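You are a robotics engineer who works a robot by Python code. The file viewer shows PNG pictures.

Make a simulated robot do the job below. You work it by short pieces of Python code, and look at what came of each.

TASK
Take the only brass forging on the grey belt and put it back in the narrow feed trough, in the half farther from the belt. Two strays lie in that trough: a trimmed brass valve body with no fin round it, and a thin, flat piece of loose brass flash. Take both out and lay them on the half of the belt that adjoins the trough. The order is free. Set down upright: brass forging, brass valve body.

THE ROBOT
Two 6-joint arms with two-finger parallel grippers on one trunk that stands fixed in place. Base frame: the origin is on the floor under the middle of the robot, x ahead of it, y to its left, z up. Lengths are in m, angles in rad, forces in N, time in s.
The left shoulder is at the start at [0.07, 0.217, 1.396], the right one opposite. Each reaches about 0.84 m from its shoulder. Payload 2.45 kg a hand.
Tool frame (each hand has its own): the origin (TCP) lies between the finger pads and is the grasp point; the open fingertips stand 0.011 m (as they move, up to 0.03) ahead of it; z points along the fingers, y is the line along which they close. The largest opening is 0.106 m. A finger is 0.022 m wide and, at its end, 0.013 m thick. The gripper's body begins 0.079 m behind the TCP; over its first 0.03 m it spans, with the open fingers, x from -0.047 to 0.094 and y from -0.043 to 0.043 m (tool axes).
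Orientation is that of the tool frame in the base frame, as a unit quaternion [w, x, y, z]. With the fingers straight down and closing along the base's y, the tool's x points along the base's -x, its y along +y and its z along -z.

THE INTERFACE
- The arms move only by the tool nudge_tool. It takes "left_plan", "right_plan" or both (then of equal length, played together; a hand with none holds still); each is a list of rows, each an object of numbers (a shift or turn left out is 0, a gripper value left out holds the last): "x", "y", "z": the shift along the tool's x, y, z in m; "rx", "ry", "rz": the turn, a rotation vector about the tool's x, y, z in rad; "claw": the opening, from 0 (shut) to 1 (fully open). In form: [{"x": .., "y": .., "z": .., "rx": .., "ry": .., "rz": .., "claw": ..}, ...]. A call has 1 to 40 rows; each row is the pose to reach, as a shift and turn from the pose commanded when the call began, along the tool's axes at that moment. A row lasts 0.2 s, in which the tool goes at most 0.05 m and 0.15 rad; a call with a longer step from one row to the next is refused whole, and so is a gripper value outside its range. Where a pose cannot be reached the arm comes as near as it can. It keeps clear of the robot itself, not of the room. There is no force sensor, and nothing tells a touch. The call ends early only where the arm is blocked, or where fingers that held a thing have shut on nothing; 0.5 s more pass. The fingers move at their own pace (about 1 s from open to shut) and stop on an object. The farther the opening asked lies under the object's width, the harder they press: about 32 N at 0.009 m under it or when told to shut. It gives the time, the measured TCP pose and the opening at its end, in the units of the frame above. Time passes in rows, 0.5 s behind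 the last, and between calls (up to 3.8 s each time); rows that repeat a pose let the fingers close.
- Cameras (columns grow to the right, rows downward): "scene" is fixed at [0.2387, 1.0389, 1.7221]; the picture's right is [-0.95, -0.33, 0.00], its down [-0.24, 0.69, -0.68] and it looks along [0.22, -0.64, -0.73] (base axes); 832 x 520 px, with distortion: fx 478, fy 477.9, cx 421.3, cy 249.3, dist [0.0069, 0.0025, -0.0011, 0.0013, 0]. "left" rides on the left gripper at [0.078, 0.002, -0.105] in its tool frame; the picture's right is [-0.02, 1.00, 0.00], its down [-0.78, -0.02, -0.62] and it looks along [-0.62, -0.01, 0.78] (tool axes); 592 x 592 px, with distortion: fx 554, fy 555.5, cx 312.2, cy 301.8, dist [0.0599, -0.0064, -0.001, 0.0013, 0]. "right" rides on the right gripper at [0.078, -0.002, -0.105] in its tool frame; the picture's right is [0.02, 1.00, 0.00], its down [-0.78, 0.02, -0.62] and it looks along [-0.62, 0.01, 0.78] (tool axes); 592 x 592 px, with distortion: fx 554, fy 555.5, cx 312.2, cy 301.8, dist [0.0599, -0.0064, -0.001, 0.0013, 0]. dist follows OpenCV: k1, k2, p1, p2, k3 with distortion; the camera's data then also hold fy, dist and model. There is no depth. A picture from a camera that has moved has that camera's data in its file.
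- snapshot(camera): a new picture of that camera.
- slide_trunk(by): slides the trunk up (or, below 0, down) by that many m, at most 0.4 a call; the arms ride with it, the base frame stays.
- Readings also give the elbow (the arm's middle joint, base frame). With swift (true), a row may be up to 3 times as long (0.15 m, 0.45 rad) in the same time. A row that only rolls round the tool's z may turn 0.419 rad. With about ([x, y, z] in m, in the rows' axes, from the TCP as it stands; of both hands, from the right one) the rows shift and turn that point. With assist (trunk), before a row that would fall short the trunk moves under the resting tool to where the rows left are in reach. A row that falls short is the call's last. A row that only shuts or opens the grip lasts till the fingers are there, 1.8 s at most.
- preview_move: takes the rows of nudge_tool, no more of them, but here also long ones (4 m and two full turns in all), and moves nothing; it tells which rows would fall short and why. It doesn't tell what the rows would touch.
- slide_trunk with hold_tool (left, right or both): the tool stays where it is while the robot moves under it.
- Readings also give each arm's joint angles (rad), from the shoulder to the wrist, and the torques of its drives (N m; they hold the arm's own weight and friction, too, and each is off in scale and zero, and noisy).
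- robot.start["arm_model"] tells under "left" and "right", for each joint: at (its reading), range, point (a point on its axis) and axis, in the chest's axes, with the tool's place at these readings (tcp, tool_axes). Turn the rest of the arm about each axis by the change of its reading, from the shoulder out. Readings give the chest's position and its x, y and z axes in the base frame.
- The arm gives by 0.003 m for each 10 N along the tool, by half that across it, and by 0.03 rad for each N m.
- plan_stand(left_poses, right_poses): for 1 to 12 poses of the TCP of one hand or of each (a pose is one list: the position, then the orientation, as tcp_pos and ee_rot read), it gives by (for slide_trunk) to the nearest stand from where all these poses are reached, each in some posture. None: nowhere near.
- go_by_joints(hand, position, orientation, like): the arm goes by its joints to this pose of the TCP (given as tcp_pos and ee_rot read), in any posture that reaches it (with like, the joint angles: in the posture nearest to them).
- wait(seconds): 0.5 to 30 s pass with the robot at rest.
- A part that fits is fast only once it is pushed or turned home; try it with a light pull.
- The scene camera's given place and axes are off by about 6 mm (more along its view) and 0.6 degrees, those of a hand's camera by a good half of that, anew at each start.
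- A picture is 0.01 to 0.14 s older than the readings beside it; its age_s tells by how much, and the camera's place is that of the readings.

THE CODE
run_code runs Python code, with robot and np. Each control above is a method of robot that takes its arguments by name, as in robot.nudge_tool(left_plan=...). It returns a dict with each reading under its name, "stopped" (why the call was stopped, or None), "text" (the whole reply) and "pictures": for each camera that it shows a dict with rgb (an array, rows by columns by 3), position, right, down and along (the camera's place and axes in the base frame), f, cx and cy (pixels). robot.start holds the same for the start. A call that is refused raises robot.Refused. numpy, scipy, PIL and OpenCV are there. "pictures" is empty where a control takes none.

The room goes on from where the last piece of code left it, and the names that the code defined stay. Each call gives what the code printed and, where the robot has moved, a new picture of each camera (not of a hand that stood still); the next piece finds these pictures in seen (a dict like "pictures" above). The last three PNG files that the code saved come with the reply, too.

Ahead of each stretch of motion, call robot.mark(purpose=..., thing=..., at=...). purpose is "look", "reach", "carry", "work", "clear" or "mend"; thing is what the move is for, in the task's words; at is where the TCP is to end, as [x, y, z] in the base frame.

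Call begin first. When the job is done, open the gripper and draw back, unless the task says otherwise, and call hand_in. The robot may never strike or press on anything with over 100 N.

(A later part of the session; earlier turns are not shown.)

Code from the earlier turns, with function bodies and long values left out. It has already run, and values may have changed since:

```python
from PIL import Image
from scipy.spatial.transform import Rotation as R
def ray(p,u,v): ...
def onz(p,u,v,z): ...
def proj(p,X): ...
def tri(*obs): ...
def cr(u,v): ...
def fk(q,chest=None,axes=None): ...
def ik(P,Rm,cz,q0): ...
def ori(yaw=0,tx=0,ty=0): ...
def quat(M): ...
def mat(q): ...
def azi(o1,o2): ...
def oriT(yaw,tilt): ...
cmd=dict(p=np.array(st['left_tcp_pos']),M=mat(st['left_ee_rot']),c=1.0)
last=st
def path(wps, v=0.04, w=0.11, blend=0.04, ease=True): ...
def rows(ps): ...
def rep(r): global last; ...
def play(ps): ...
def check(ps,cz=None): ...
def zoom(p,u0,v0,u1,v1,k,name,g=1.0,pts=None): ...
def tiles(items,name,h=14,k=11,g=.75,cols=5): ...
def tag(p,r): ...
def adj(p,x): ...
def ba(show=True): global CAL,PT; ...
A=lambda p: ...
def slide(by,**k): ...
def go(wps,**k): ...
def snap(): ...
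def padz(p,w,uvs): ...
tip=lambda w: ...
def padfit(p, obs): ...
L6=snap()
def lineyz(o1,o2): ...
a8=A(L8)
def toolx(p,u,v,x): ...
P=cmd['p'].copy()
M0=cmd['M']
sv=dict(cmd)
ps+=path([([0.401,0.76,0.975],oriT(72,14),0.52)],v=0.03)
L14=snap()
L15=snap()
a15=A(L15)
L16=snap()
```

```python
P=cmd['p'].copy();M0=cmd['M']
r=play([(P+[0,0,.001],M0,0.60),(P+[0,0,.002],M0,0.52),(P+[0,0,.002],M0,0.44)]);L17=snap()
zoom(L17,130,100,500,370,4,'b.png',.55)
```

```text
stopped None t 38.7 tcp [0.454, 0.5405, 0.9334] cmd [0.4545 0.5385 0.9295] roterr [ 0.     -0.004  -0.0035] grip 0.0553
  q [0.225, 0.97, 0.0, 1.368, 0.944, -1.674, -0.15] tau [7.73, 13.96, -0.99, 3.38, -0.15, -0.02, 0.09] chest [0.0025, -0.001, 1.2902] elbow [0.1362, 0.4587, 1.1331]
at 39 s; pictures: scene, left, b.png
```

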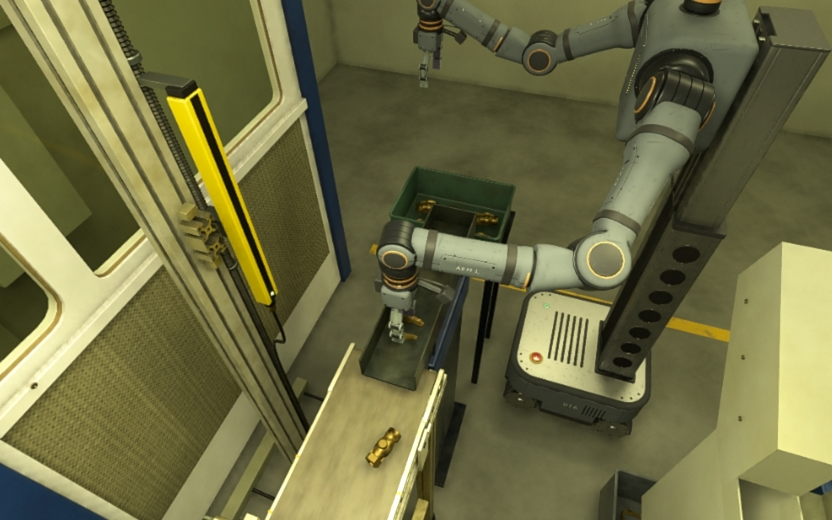

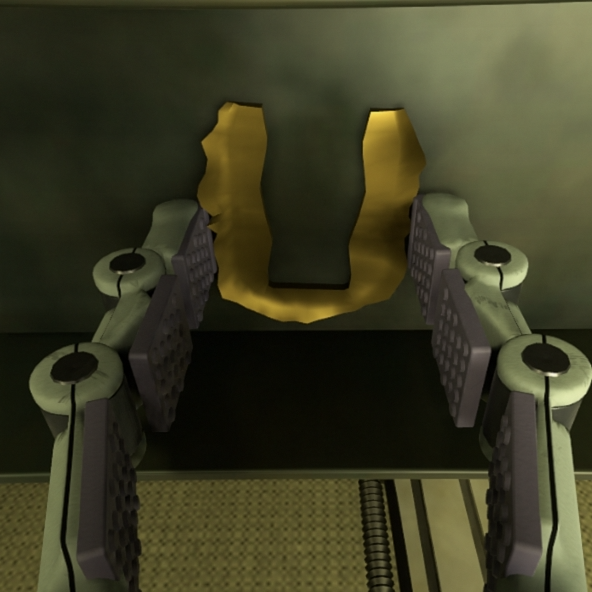

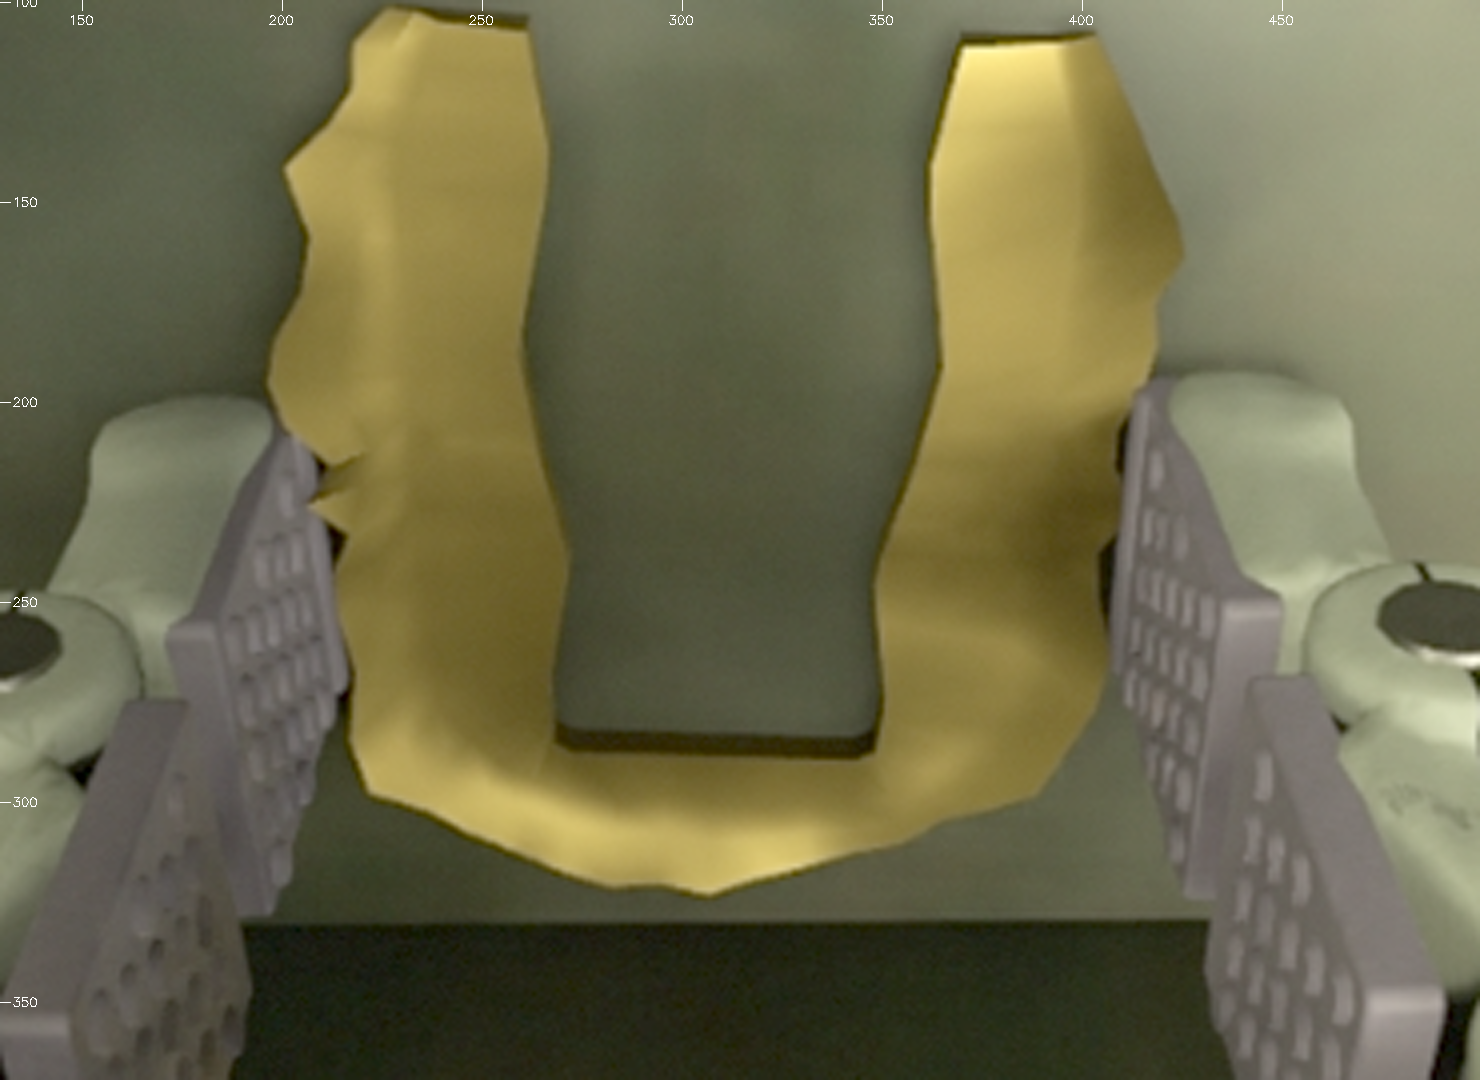

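```python
robot.mark(purpose='carry',thing='loose brass flash',at=[0.438,0.711,0.926])
r=go([([0.446,0.548,0.96],None,None)],v=0.018);L18=snap()
wps=[([0.443,0.575,1.0],oriT(8,0),None),([0.441,0.66,1.003],oriT(62,4),None),([0.439,0.706,0.992],oriT(90,5.5),None),([0.439,0.709,0.94],oriT(90,5.5),None)]
ps=path(wps,v=0.035,w=0.135,blend=0.02);check(ps)
print(ik(np.array([.439,.709,.925]),oriT(90,5.5),1.29,last['left_joint angles'])[:2])
```

```text
stopped stopped in row 4 (left hand): the held thing left the tool; the commanded pose is now the measured one t 39.8 tcp [0.4464, 0.5469, 0.9543] cmd [0.446 0.548 0.96 ] roterr [ 0.     -0.004  -0.0035] grip 0.0459
  q [0.19, 1.061, 0.0, 1.412, 1.04, -1.674, -0.124] tau [10.51, 17.09, -0.99, 5.04, 0.3, -0.29, 0.11] chest [0.0028, 0.0012, 1.2906] elbow [0.1264, 0.4764, 1.1549]
time: 39.8
left_tcp_pos: [0.4464, 0.5469, 0.9543]
left_ee_rot: [0.002, -0.007, 1.0, 0.0]
left_grip_width: 0.0459
left_joint angles: [0.19, 1.061, 0.0, 1.412, 1.04, -1.674, -0.124]
left_joint torques: [10.51, 17.09, -0.99, 5.04, 0.3, -0.29, 0.11]
left_elbow: [0.1264, 0.4764, 1.1549]
right_tcp_pos: [0.6425, -0.2166, 1.046]
right_ee_rot: [-0.001, 0.001, 1.0, 0.0]
right_grip_width: 0.1059
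right_joint angles: [0.988, 0.002, 0.0, 1.035, 0.002, -2.021, 0.0]
right_joint torques: [18.0, -0.42, 0.07, 7.57, 0.35, 0.11, 0.04]
right_elbow: [0.3373, -0.2171, 1.1536]
left joints allow a turn about the tool's z of: [2.793, -3.142]
trunk travel left (down, up): [-0.763, 0.177]
chest position: [0.0028, 0.0012, 1.2906]
chest axes: [[1.0, 0.0, -0.0033], [0.0, 1.0, -0.0011], [0.0033, 0.0011, 1.0]]
stopped in row 4 (left hand): the held thing left the tool; the commanded pose is now the measured one
[0.445 0.555 0.971] 0.44 [ 0.23  1.07  0.    1.38  1.04 -1.71 -0.12] 0.0 [0.13 0.48 1.16]
[0.444 0.569 0.991] 0.44 [ 0.26  1.11  0.    1.35  1.06 -1.73 -0.08] 0.0 [0.13 0.48 1.17]
[0.443 0.583 1.   ] 0.44 [ 0.29  1.12  0.    1.32  1.07 -1.74  0.  ] 0.0 [0.14 0.48 1.18]
[0.443 0.595 1.001] 0.44 [ 0.3   1.13  0.    1.28  1.06 -1.72  0.1 ] 0.0 [0.14 0.48 1.18]
[0.442 0.607 1.001] 0.44 [ 0.32  1.13  0.    1.25  1.04 -1.71  0.19] 0.0 [0.14 0.48 1.18]
[0.442 0.618 1.002] 0.44 [ 0.34  1.12  0.    1.21  1.02 -1.71  0.29] 0.0 [0.14 0.48 1.18]
[0.442 0.63  1.002] 0.44 [ 0.37  1.11  0.    1.16  0.99 -1.7   0.38] 0.0 [0.15 0.48 1.18]
[0.441 0.642 1.002] 0.44 [ 0.4   1.11  0.    1.12  0.96 -1.7   0.47] 0.0 [0.15 0.48 1.18]
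[0.441 0.653 1.003] 0.44 [ 0.44  1.09  0.    1.07  0.92 -1.69  0.55] 0.0 [0.16 0.48 1.18]
[0.441 0.665 1.002] 0.44 [ 0.49  1.08  0.    1.01  0.86 -1.69  0.64] 0.0 [0.16 0.48 1.18]
[0.44  0.678 0.999] 0.44 [ 0.55  1.05  0.    0.93  0.79 -1.68  0.71] 0.0 [0.17 0.47 1.18]
[0.44  0.69  0.996] 0.44 [ 0.62  1.02  0.    0.85  0.72 -1.67  0.78] 0.0 [0.18 0.47 1.18]
[0.439 0.702 0.992] 0.44 [ 0.7   1.    0.    0.75  0.63 -1.64  0.85] 0.0 [0.2  0.47 1.19]
[0.439 0.707 0.972] 0.44 [ 0.74  0.97  0.    0.65  0.58 -1.58  0.85] 0.0 [0.21 0.46 1.19]
[0.439 0.708 0.951] 0.44 [ 0.76  0.94  0.    0.58  0.55 -1.52  0.83] 0.0 [0.21 0.46 1.18]
[0.439 0.709 0.94 ] 0.44 [ 0.78  0.93  0.    0.53  0.53 -1.49  0.81] 0.0 [0.22 0.45 1.18]
every row is in reach
(array([ 0.811 ,  0.9067,  0.    ,  0.4563,  0.5061, -1.4414,  0.7904]), np.float64(2.005840702176628e-11))
at 40 s; pictures: scene, left
```

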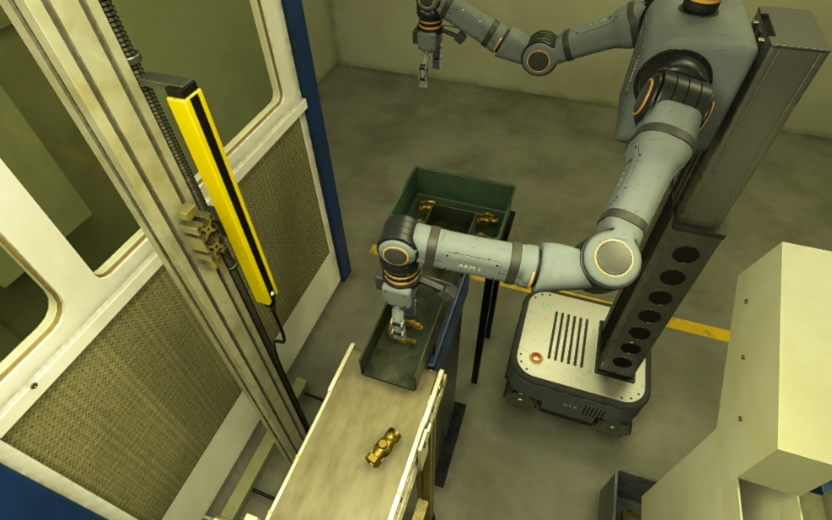

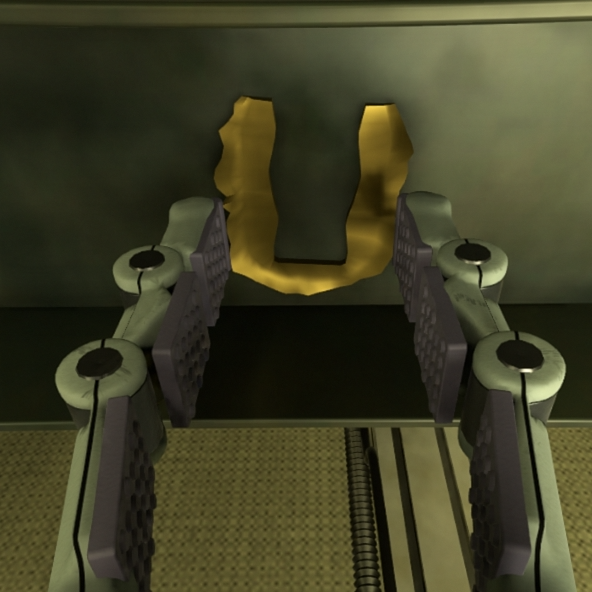

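```python
cmd.update(p=np.array(last['left_tcp_pos']),M=mat(last['left_ee_rot']))
a16=A(L16);a17=A(L17);a18=A(L18)
zoom(L18,195,80,430,310,6,'a.png',.55)
zoom(L17,180,170,290,310,9,'b.png',.5);zoom(L17,335,160,445,300,9,'c.png',.5)
for n,o1,o2 in [('Llegtip',(254.5,74),(254,120)),('Lsp2',(206.5,105),(193.5,157)),('Lbump',(205.3,150),(192,210)),('Lspike',(215,177.5),(204,240.3)),('Lcorner',(230.5,241),(224,311.5)),('base',(303,261),(311,333.5)),('Rcorner',(369,236),(393,305.5)),('Rbump',(382.7,205),(410.5,270)),('Rspike',(386,172.3),(415,233.7)),('R3',(390.5,114),(424,168)),('Rlegtip',(341.5,73),(364,119)),('inL',(272,230),(274,298.3)),('inR',(331,229.3),(347,297.5)),('inLb',(272,226.2),(274,292.7)),('inRb',(331,225.6),(347,291.7))]:
    print(n,tri((a15,*o1),(a16,*o2)))
print('base corner 17',onz(a17,272,287,.904),onz(a17,345,289,.904),'18',onz(a18,277,262,.904),onz(a18,342,265,.904))
print(padfit(L17,[(-1,1,1,182,256),(-1,-1,1,197,327.5),(1,1,1,436,250),(1,-1,1,426.5,323)]))
```

```text
Llegtip (array([0.4141, 0.5292, 0.9249]), [array([-2.7, -0.1]), array([3.5, 0.1])])
Lsp2 (array([0.4215, 0.5164, 0.9254]), [array([-1.9, -0.6]), array([2.4, 0.7])])
Lbump (array([0.4345, 0.5141, 0.9234]), [array([-2. , -0.6]), array([2.6, 0.6])])
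Lspike (array([0.4446, 0.515 , 0.9196]), [array([-2.3, -0.5]), array([2.9, 0.5])])
Lcorner (array([0.4683, 0.517 , 0.917 ]), [array([-2.1, -0.2]), array([2.6, 0.1])])
base (array([0.478 , 0.5405, 0.9149]), [array([-2.6,  0.3]), array([ 3.2, -0.5])])
Rcorner (array([0.4701, 0.563 , 0.9123]), [array([-2.2,  0.8]), array([ 2.7, -1. ])])
Rbump (array([0.4601, 0.5671, 0.9096]), [array([-2.2,  1.1]), array([ 2.7, -1.3])])
Rspike (array([0.4488, 0.5671, 0.9094]), [array([-2.7,  1.5]), array([ 3.4, -1.7])])
R3 (array([0.43  , 0.5667, 0.9111]), [array([-2.8,  2.1]), array([ 3.6, -2.5])])
Rlegtip (array([0.418 , 0.552 , 0.9127]), [array([-2.9,  1.9]), array([ 3.7, -2.3])])
inL (array([0.466 , 0.5305, 0.9143]), [array([-2.5,  0.1]), array([ 3.1, -0.2])])
inR (array([0.4672, 0.5501, 0.9124]), [array([-2.1,  0.6]), array([ 2.6, -0.7])])
inLb (array([0.4661, 0.5304, 0.9116]), [array([-2.4,  0.1]), array([ 3. , -0.2])])
inRb (array([0.4677, 0.5503, 0.9091]), [array([-1.9,  0.5]), array([ 2.4, -0.7])])
base corner 17 [0.4707 0.5286 0.904 ] [0.4716 0.5501 0.904 ] 18 [0.4705 0.5382 0.904 ] [0.4719 0.5598 0.904 ]
(array([ 0.029 ,  0.021 , -0.0007]), array([ 0.8,  0.7, -0.9, -1.5,  0.3,  2. , -0.3, -1.1]))
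at 40 s; pictures: a.png, b.png, c.png
```

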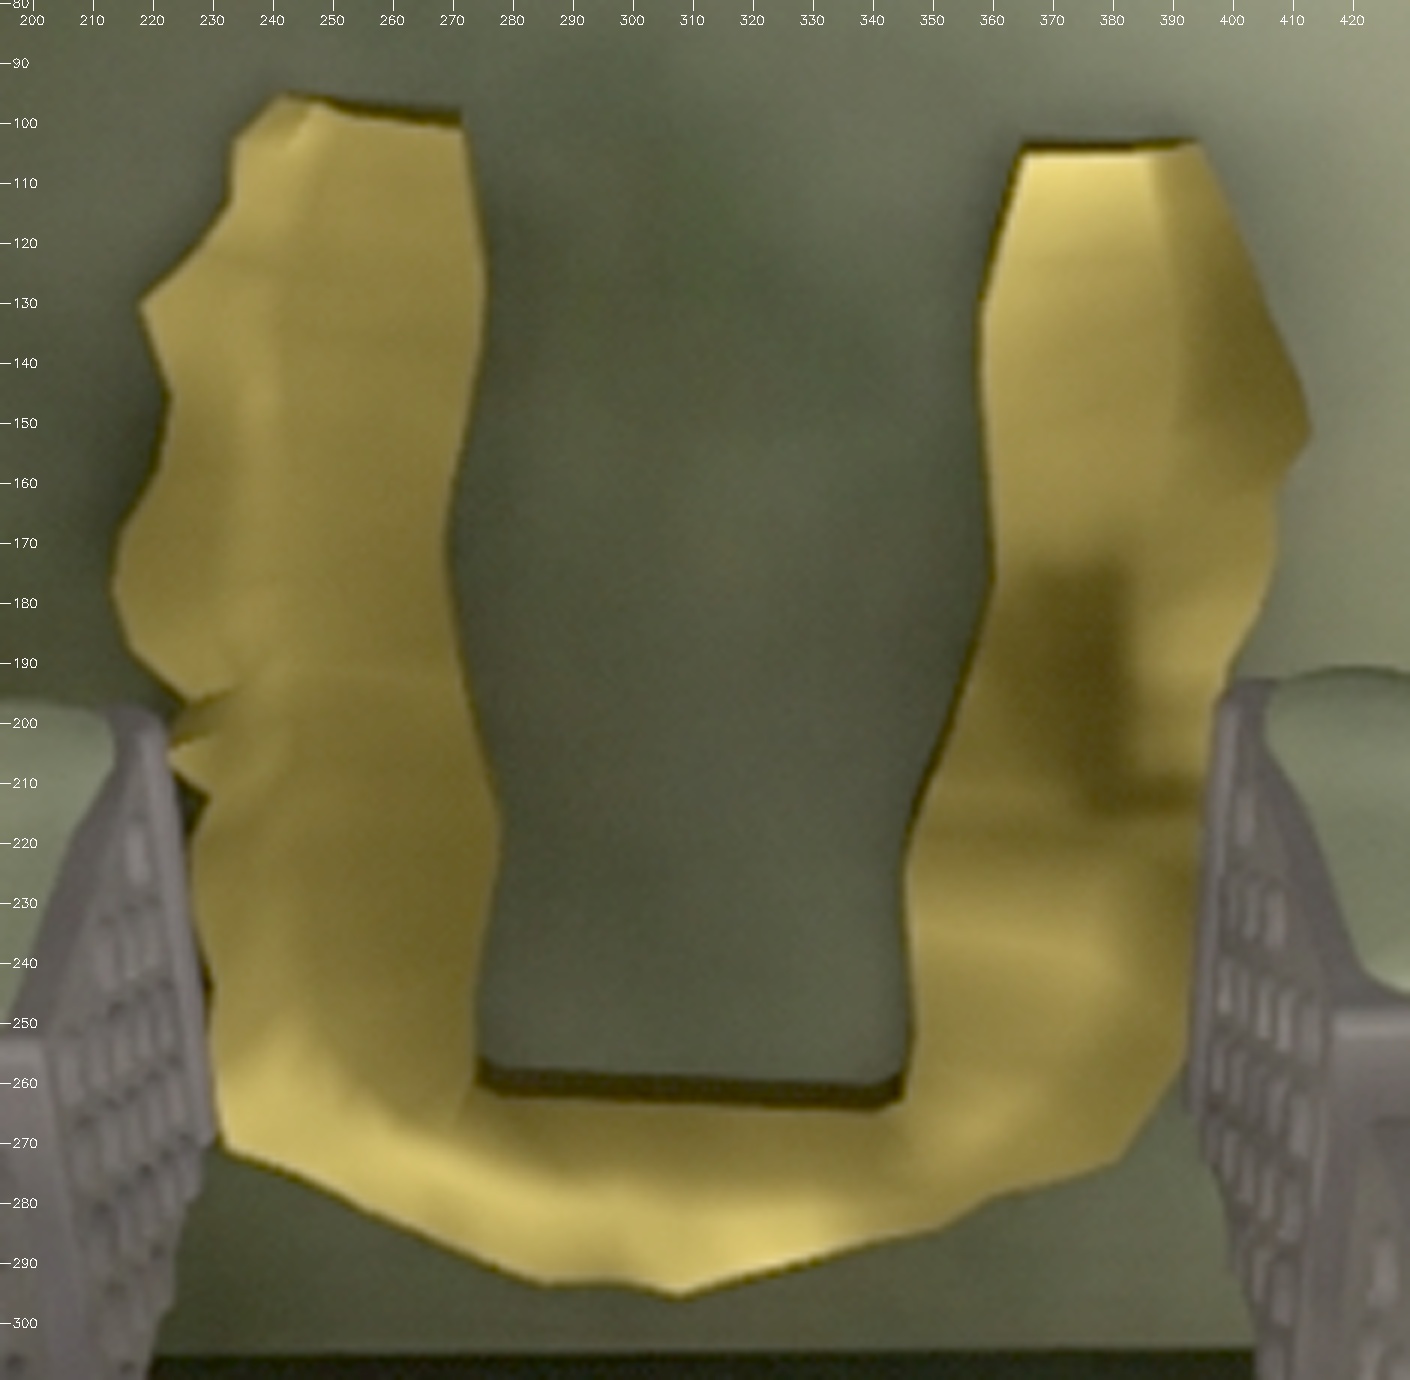

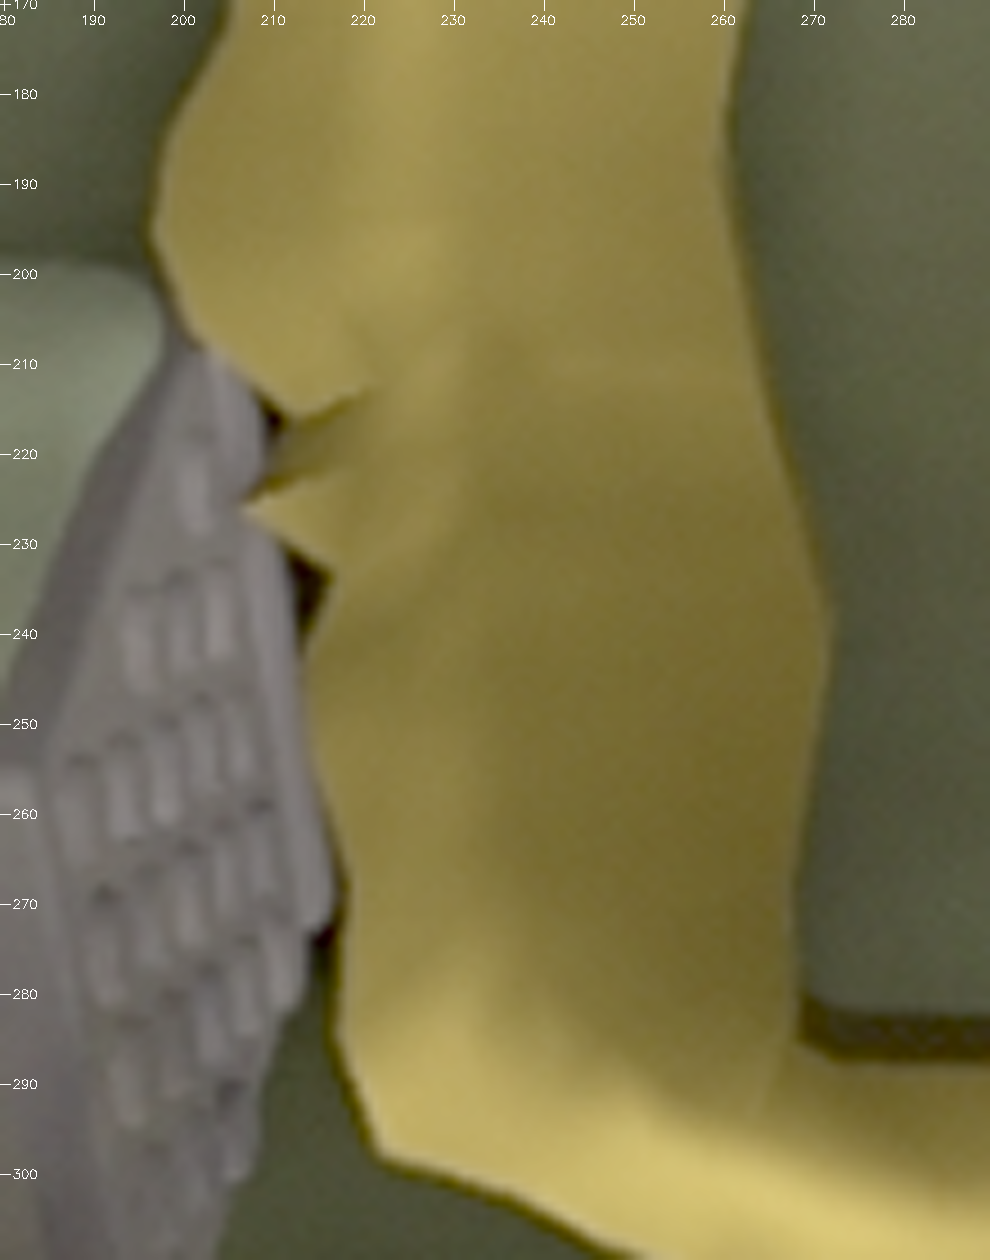

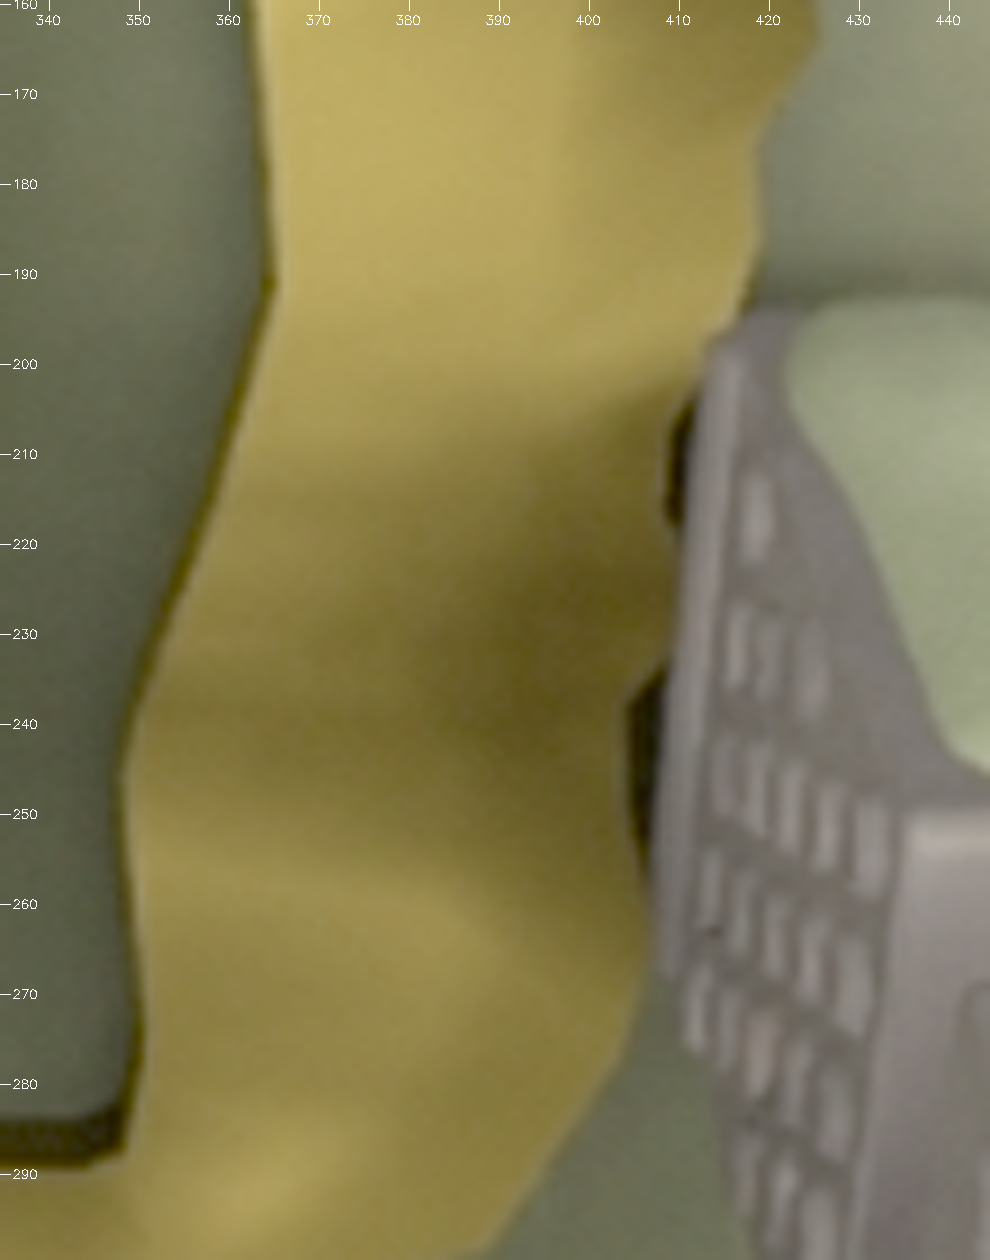

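```python
def flashpts(a,d): return {k:onz(a,u,v,.9048) for k,(u,v) in d.items()}
F=flashpts(a18,dict(i0=(275.5,128),i1=(269,170),i2=(278,217),i3=(274,255),o1=(213,178),o2=(222.5,205),o3=(226.5,222),r1=(360,177),r2=(345.5,226),r3=(347,255),bl=(278,262),br=(341,265)))
for k,v in F.items():print(k,v)
for a,b in(('i1','i2'),('o1','o3')):
    d=F[b]-F[a];print(np.degrees(np.arctan2(d[1],d[0])))
yaw=7.;ex=np.array([np.cos(np.radians(yaw)),np.sin(np.radians(yaw)),0]);ey=np.array([-ex[1],ex[0],0])
c=(F['i1']+F['i2'])/2-ey*0.0085+ex*0.002
print('c',c,{k:np.round([(v-c)@ex,(v-c)@ey],4).tolist() for k,v in F.items()})
```

```text
i0 [0.4252 0.5397 0.9048]
i1 [0.4376 0.5373 0.9048]
i2 [0.4532 0.5393 0.9048]
i3 [0.4672 0.5374 0.9048]
o1 [0.4401 0.5206 0.9048]
o2 [0.449  0.5225 0.9048]
o3 [0.4549 0.5231 0.9048]
r1 [0.44   0.5641 0.9048]
r2 [0.4565 0.5604 0.9048]
r3 [0.4674 0.5613 0.9048]
bl [0.47   0.5386 0.9048]
br [0.4713 0.5594 0.9048]
7.314073874988092
9.575059635888884
c [0.4484 0.5301 0.9048] {'i0': [-0.0219, 0.0124], 'i1': [-0.0098, 0.0085], 'i2': [0.0058, 0.0085], 'i3': [0.0195, 0.005], 'o1': [-0.0094, -0.0084], 'o2': [-0.0004, -0.0076], 'o3': [0.0056, -0.0077], 'r1': [-0.0042, 0.0347], 'r2': [0.0117, 0.0291], 'r3': [0.0226, 0.0286], 'bl': [0.0224, 0.0058], 'br': [0.0263, 0.0263]}
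at 40 s; pictures: none, as the robot has not moved
```

```python
robot.mark(purpose='mend',thing='loose brass flash',at=[0.4495,0.5305,0.932])
r=go([([0.450,0.530,0.944],oriT(8,0),0.225)],v=0.014);L19=snap()
zoom(L19,200,80,520,340,5,'a.png',.55,pts=None)
```

```text
stopped None t 41.6 tcp [0.4507, 0.5311, 0.9434] cmd [0.45  0.53  0.944] roterr [-0.004  -0.0003 -0.0016] grip 0.0236
  q [0.194, 1.009, 0.0, 1.435, 0.993, -1.688, 0.021] tau [11.46, 16.09, -0.99, 4.95, 0.2, -0.45, 0.02] chest [0.0029, 0.0014, 1.2906] elbow [0.1317, 0.4684, 1.1414]
at 42 s; pictures: scene, left, a.png
```

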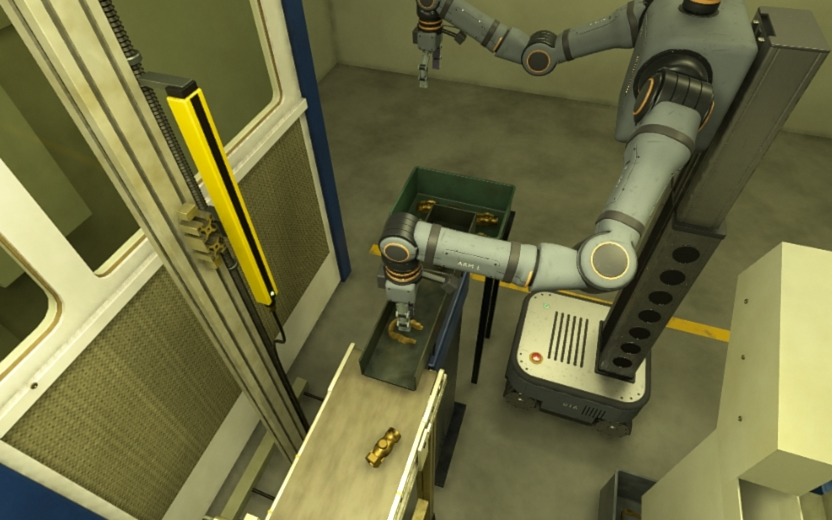

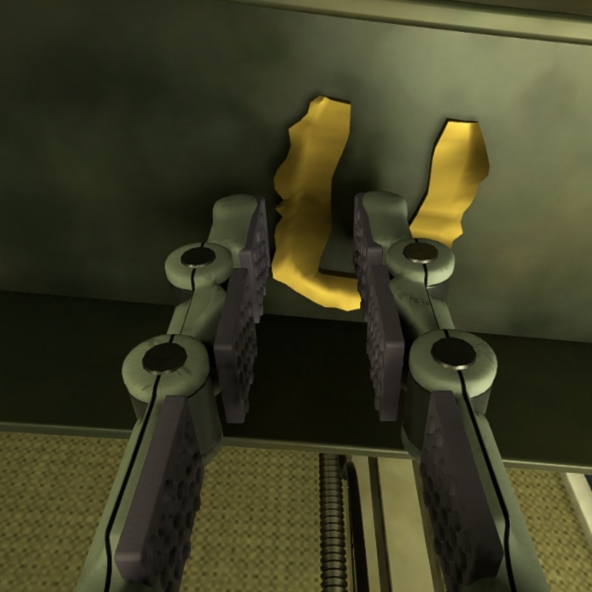

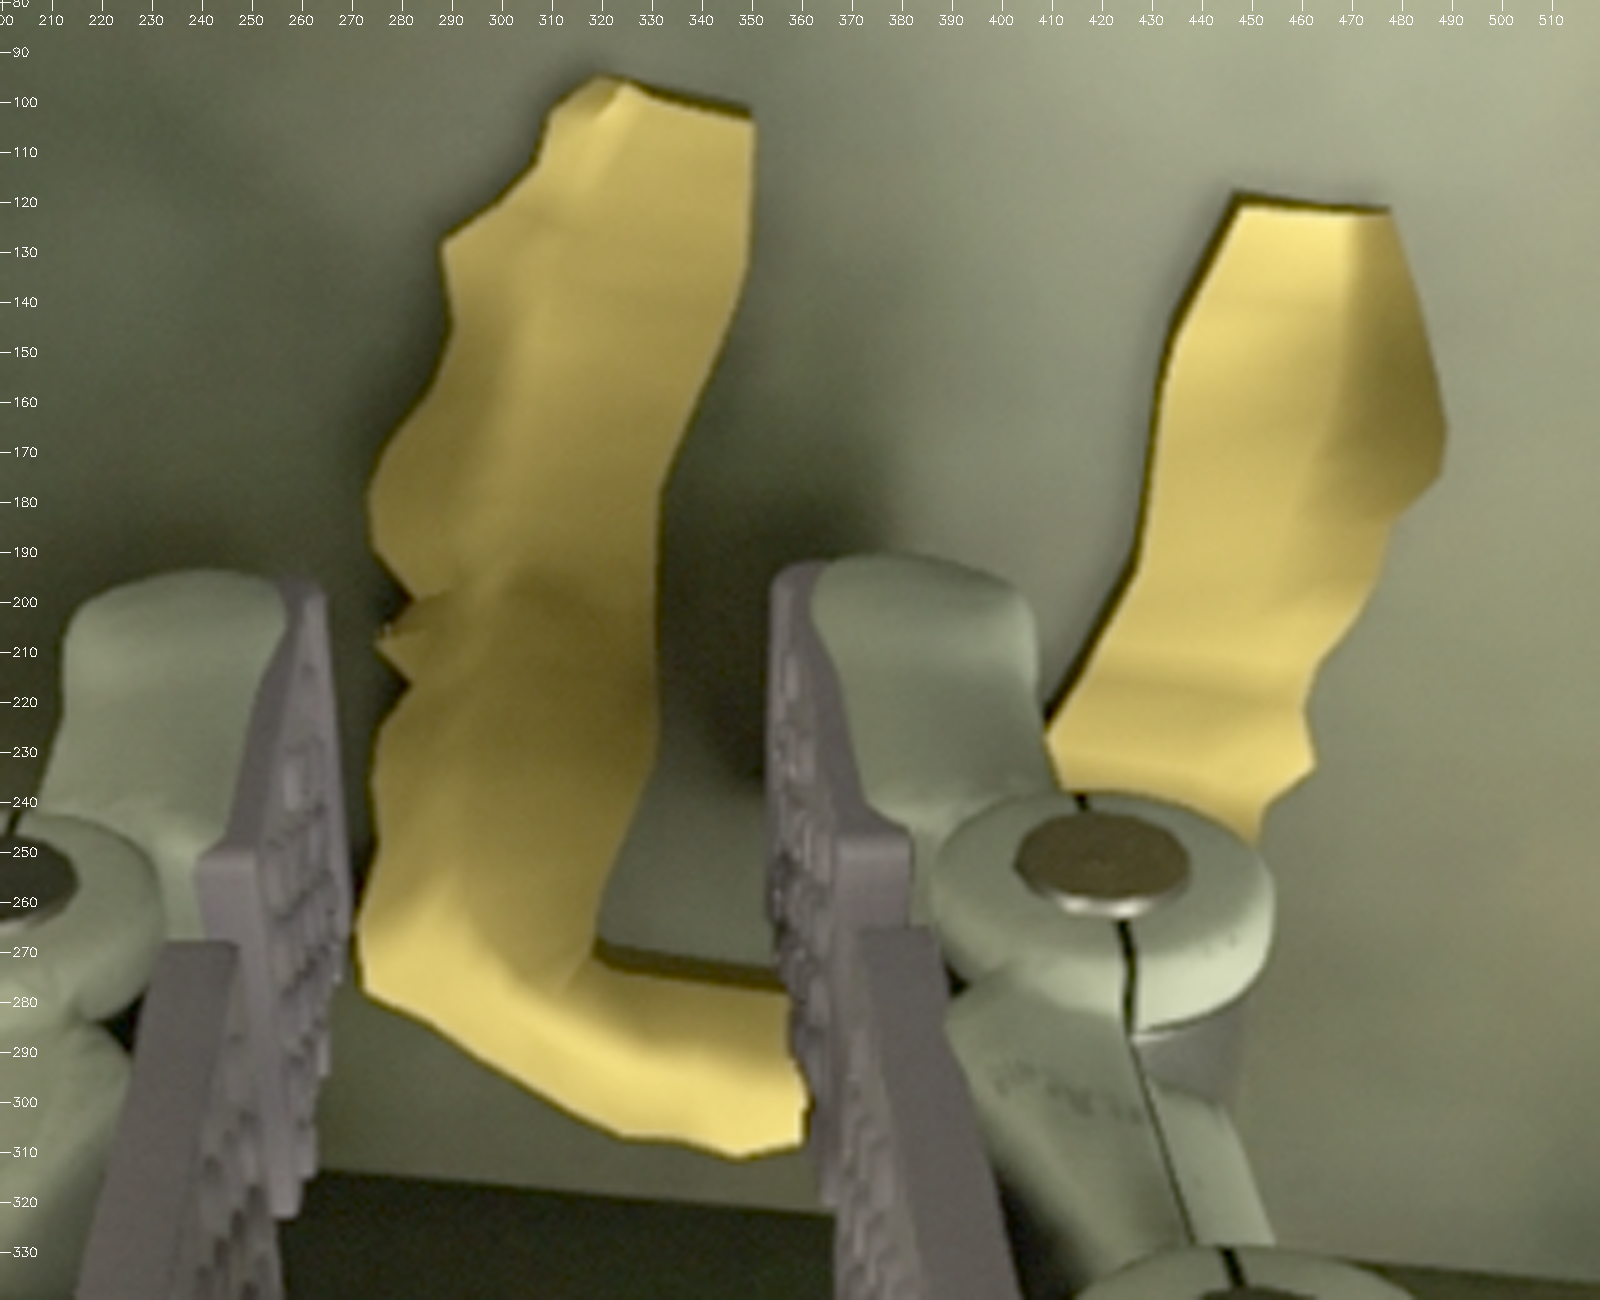

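```python
r=go([([0.449,0.5283,0.9312],None,None)],v=0.008);L20=snap()
zoom(L20,200,80,520,340,5,'a.png',.55)
```

```text
stopped None t 42.6 tcp [0.4485, 0.5301, 0.9348] cmd [0.449  0.5283 0.9312] roterr [-0.     -0.     -0.0016] grip 0.024
  q [0.187, 0.99, 0.0, 1.424, 0.972, -1.674, 0.014] tau [8.65, 12.93, -1.04, 4.01, 0.52, -0.22, 0.01] chest [0.002, 0.0009, 1.2919] elbow [0.1284, 0.4664, 1.1349]
at 43 s; pictures: scene, left, a.png
```

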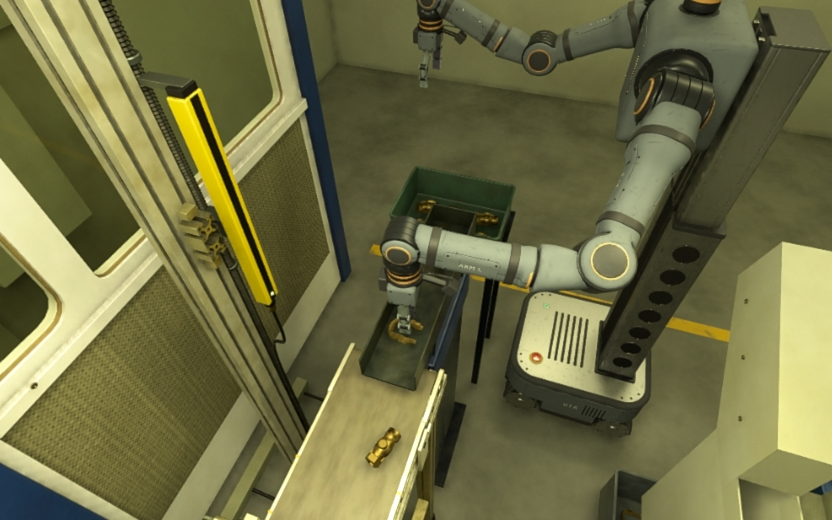

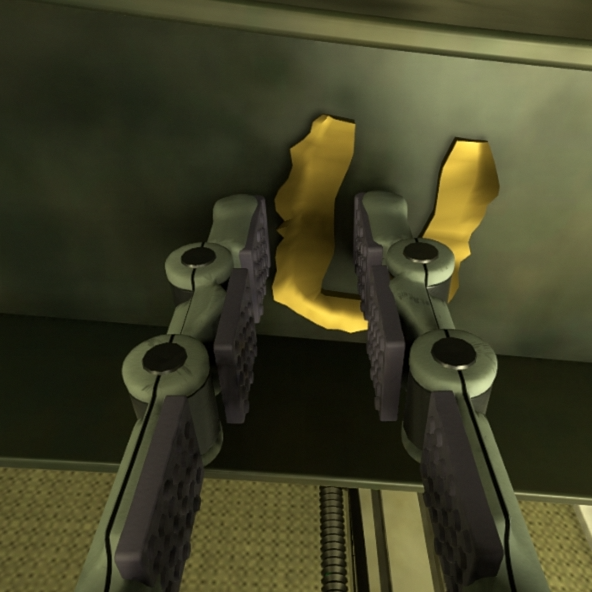

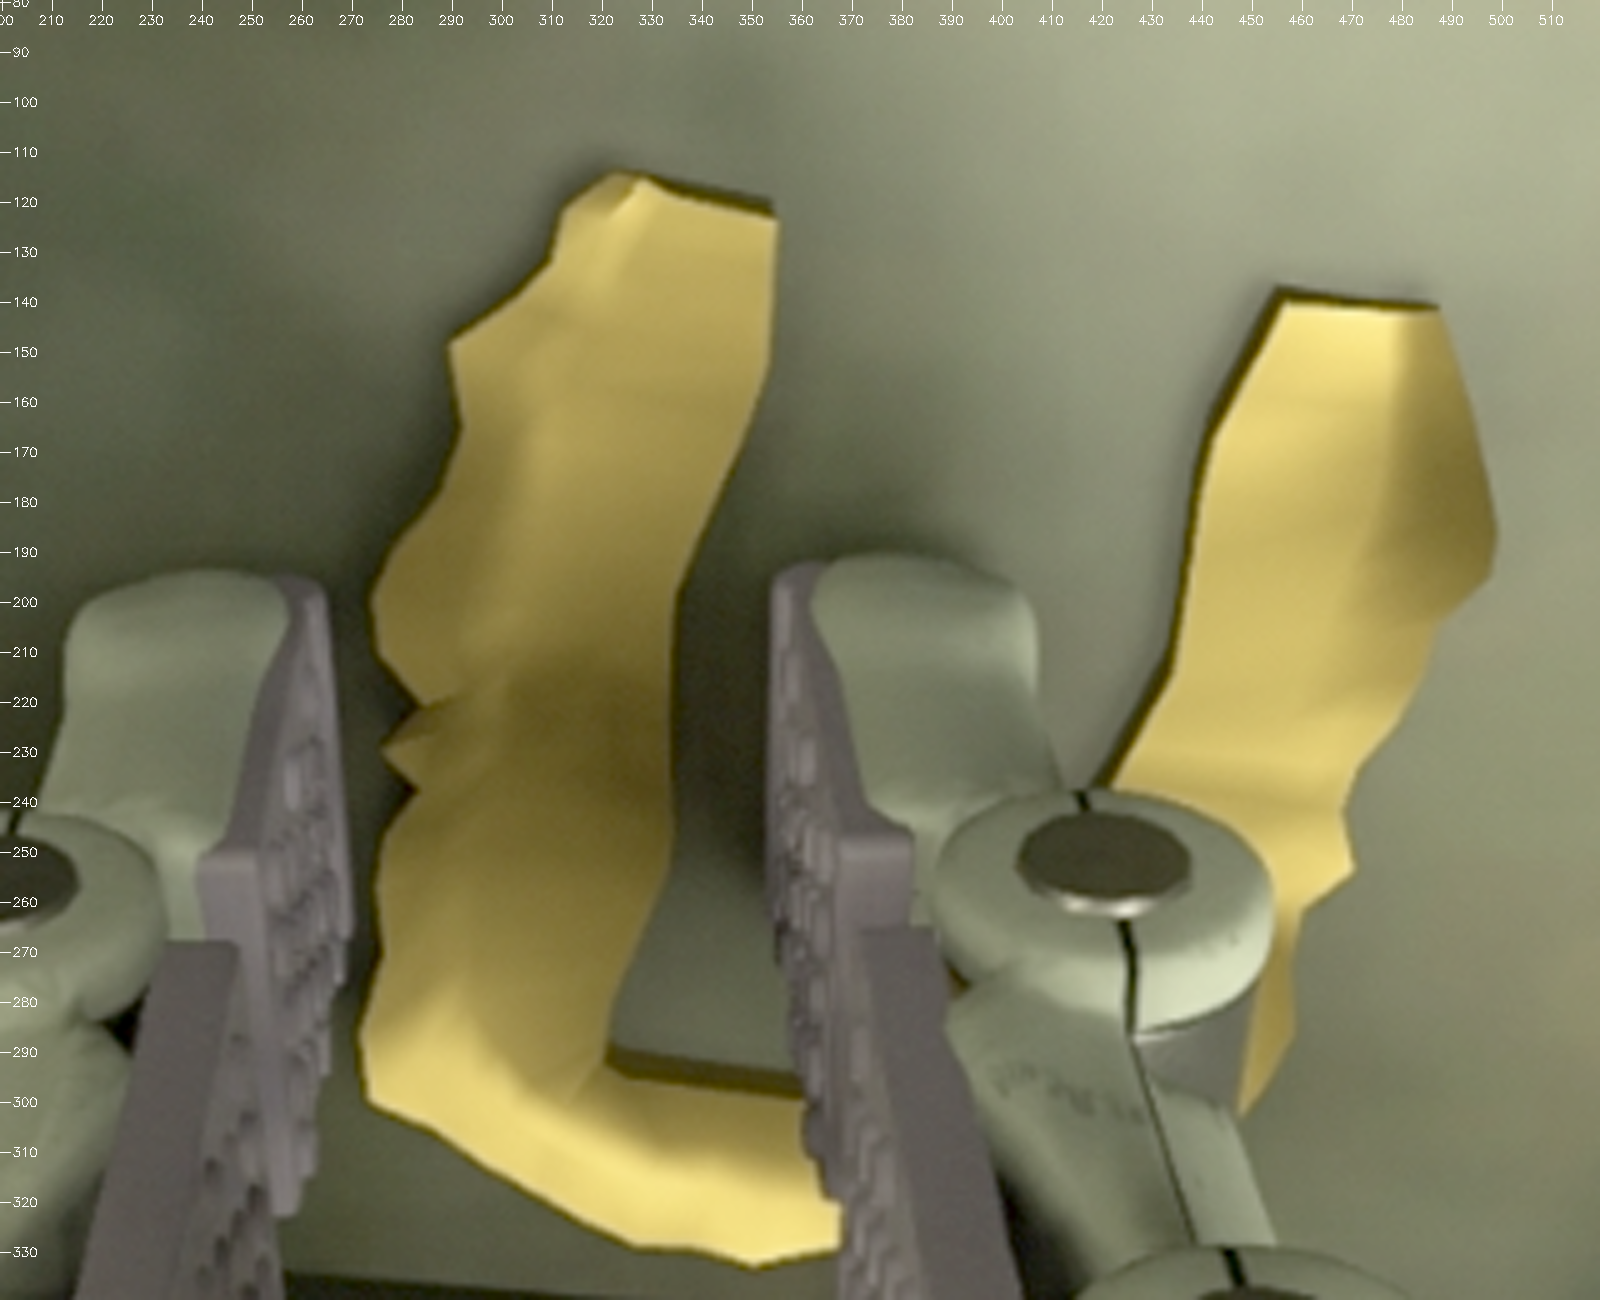

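```python
P=cmd['p'].copy();M0=cmd['M']
r=play([(P+[0,0,.001],M0,0.115),(P+[0,0,.001],M0,0.115)]);L21=snap()
zoom(L21,200,80,520,340,5,'a.png',.55)
if 0.0135<r['left_grip_width']<0.02:
    robot.mark(purpose='carry',thing='loose brass flash',at=[0.45,0.70,0.926])
    r=go([([0.448,0.5288,0.95],None,None)],v=0.01);L22=snap()
```

```text
stopped None t 43.3 tcp [0.4493, 0.5289, 0.9351] cmd [0.449  0.5283 0.9322] roterr [-0.0001  0.002  -0.0016] grip 0.0147
  q [0.19, 0.988, 0.0, 1.422, 0.969, -1.677, 0.014] tau [8.02, 14.86, -0.99, 4.33, 0.38, -0.37, 0.11] chest [0.0025, 0.0011, 1.2917] elbow [0.1341, 0.4639, 1.1331]
stopped None t 44.5 tcp [0.4461, 0.5299, 0.9504] cmd [0.448  0.5288 0.95  ] roterr [ 0.0019  0.0021 -0.0016] grip 0.0147
  q [0.183, 1.031, 0.0, 1.454, 1.016, -1.693, 0.038] tau [11.4, 17.1, -1.02, 5.15, 0.35, -0.45, 0.06] chest [0.0039, 0.0009, 1.291] elbow [0.1265, 0.4749, 1.1462]
at 44 s; pictures: scene, left, a.png
```

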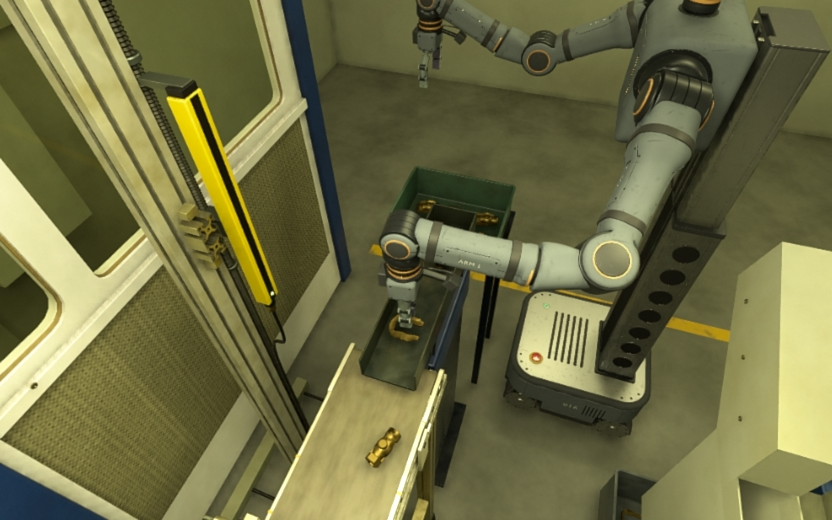

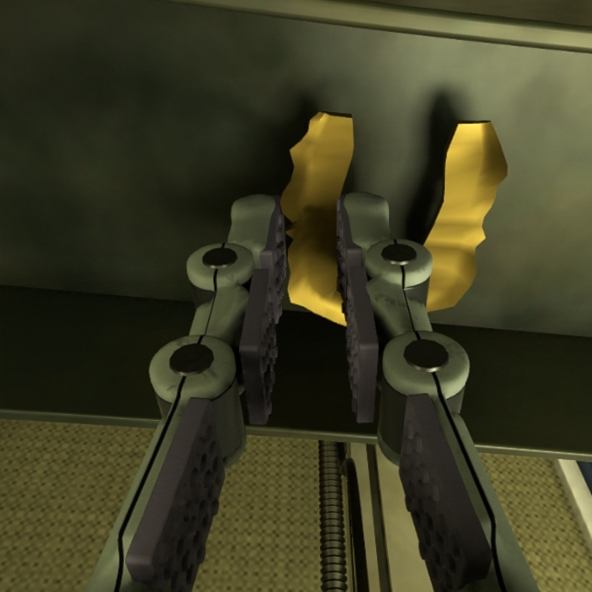

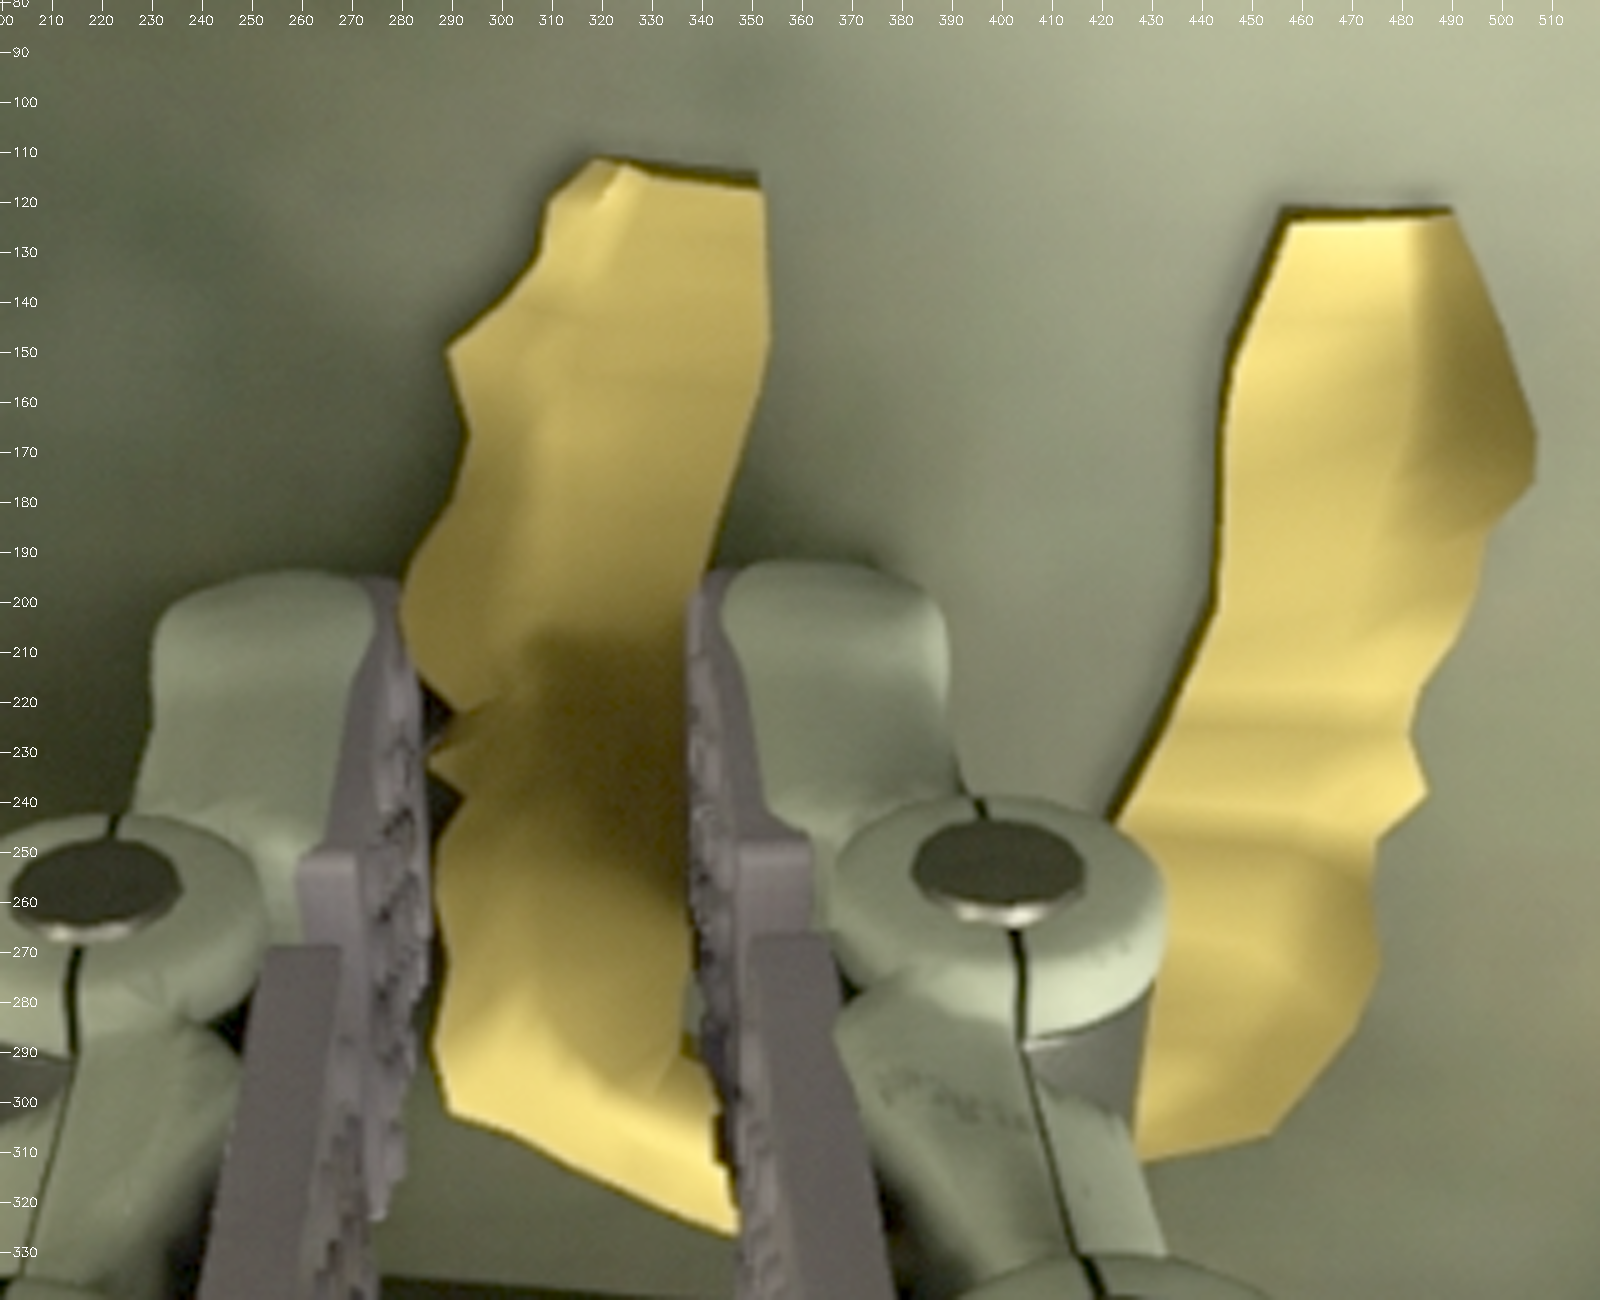

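```python
def oriR(yaw,tilt,az=52):
    a=np.radians(az);return R.from_rotvec(np.radians(tilt)*np.array([np.sin(a),-np.cos(a),0])).as_matrix()@oriT(yaw,0)
print(oriR(-10,4)[:,2])
wps=[([0.442,0.56,0.957],oriR(8,0),None),([0.442,0.65,0.957],oriR(3,2.5),None),([0.446,0.699,0.955],oriR(-10,4),None),([0.446,0.699,0.936],None,None)]
print(ik(np.array([.446,.699,.924]),oriR(-10,4),1.29,last['left_joint angles'])[:2])
robot.mark(purpose='carry',thing='loose brass flash',at=[0.446,0.699,0.925])
r=go(wps,v=0.022,blend=0.014);L23=snap()
```

```text
[ 0.0429  0.055  -0.9976]
(array([ 0.7659,  0.9163,  0.    ,  0.5047,  0.5998, -1.4527, -0.9425]), np.float64(2.2204955163900513e-09))
stopped None t 47.7 tcp [0.4466, 0.7004, 0.9361] cmd [0.446 0.699 0.936] roterr [-0.0005  0.0019  0.0063] grip 0.0147
  q [0.703, 0.948, 0.0, 0.609, 0.654, -1.503, -0.897] tau [12.74, 16.71, -0.96, 7.03, 0.28, -0.34, 0.08] chest [0.0041, 0.0013, 1.291] elbow [0.2028, 0.4573, 1.1762]
at 48 s; pictures: scene, left
```

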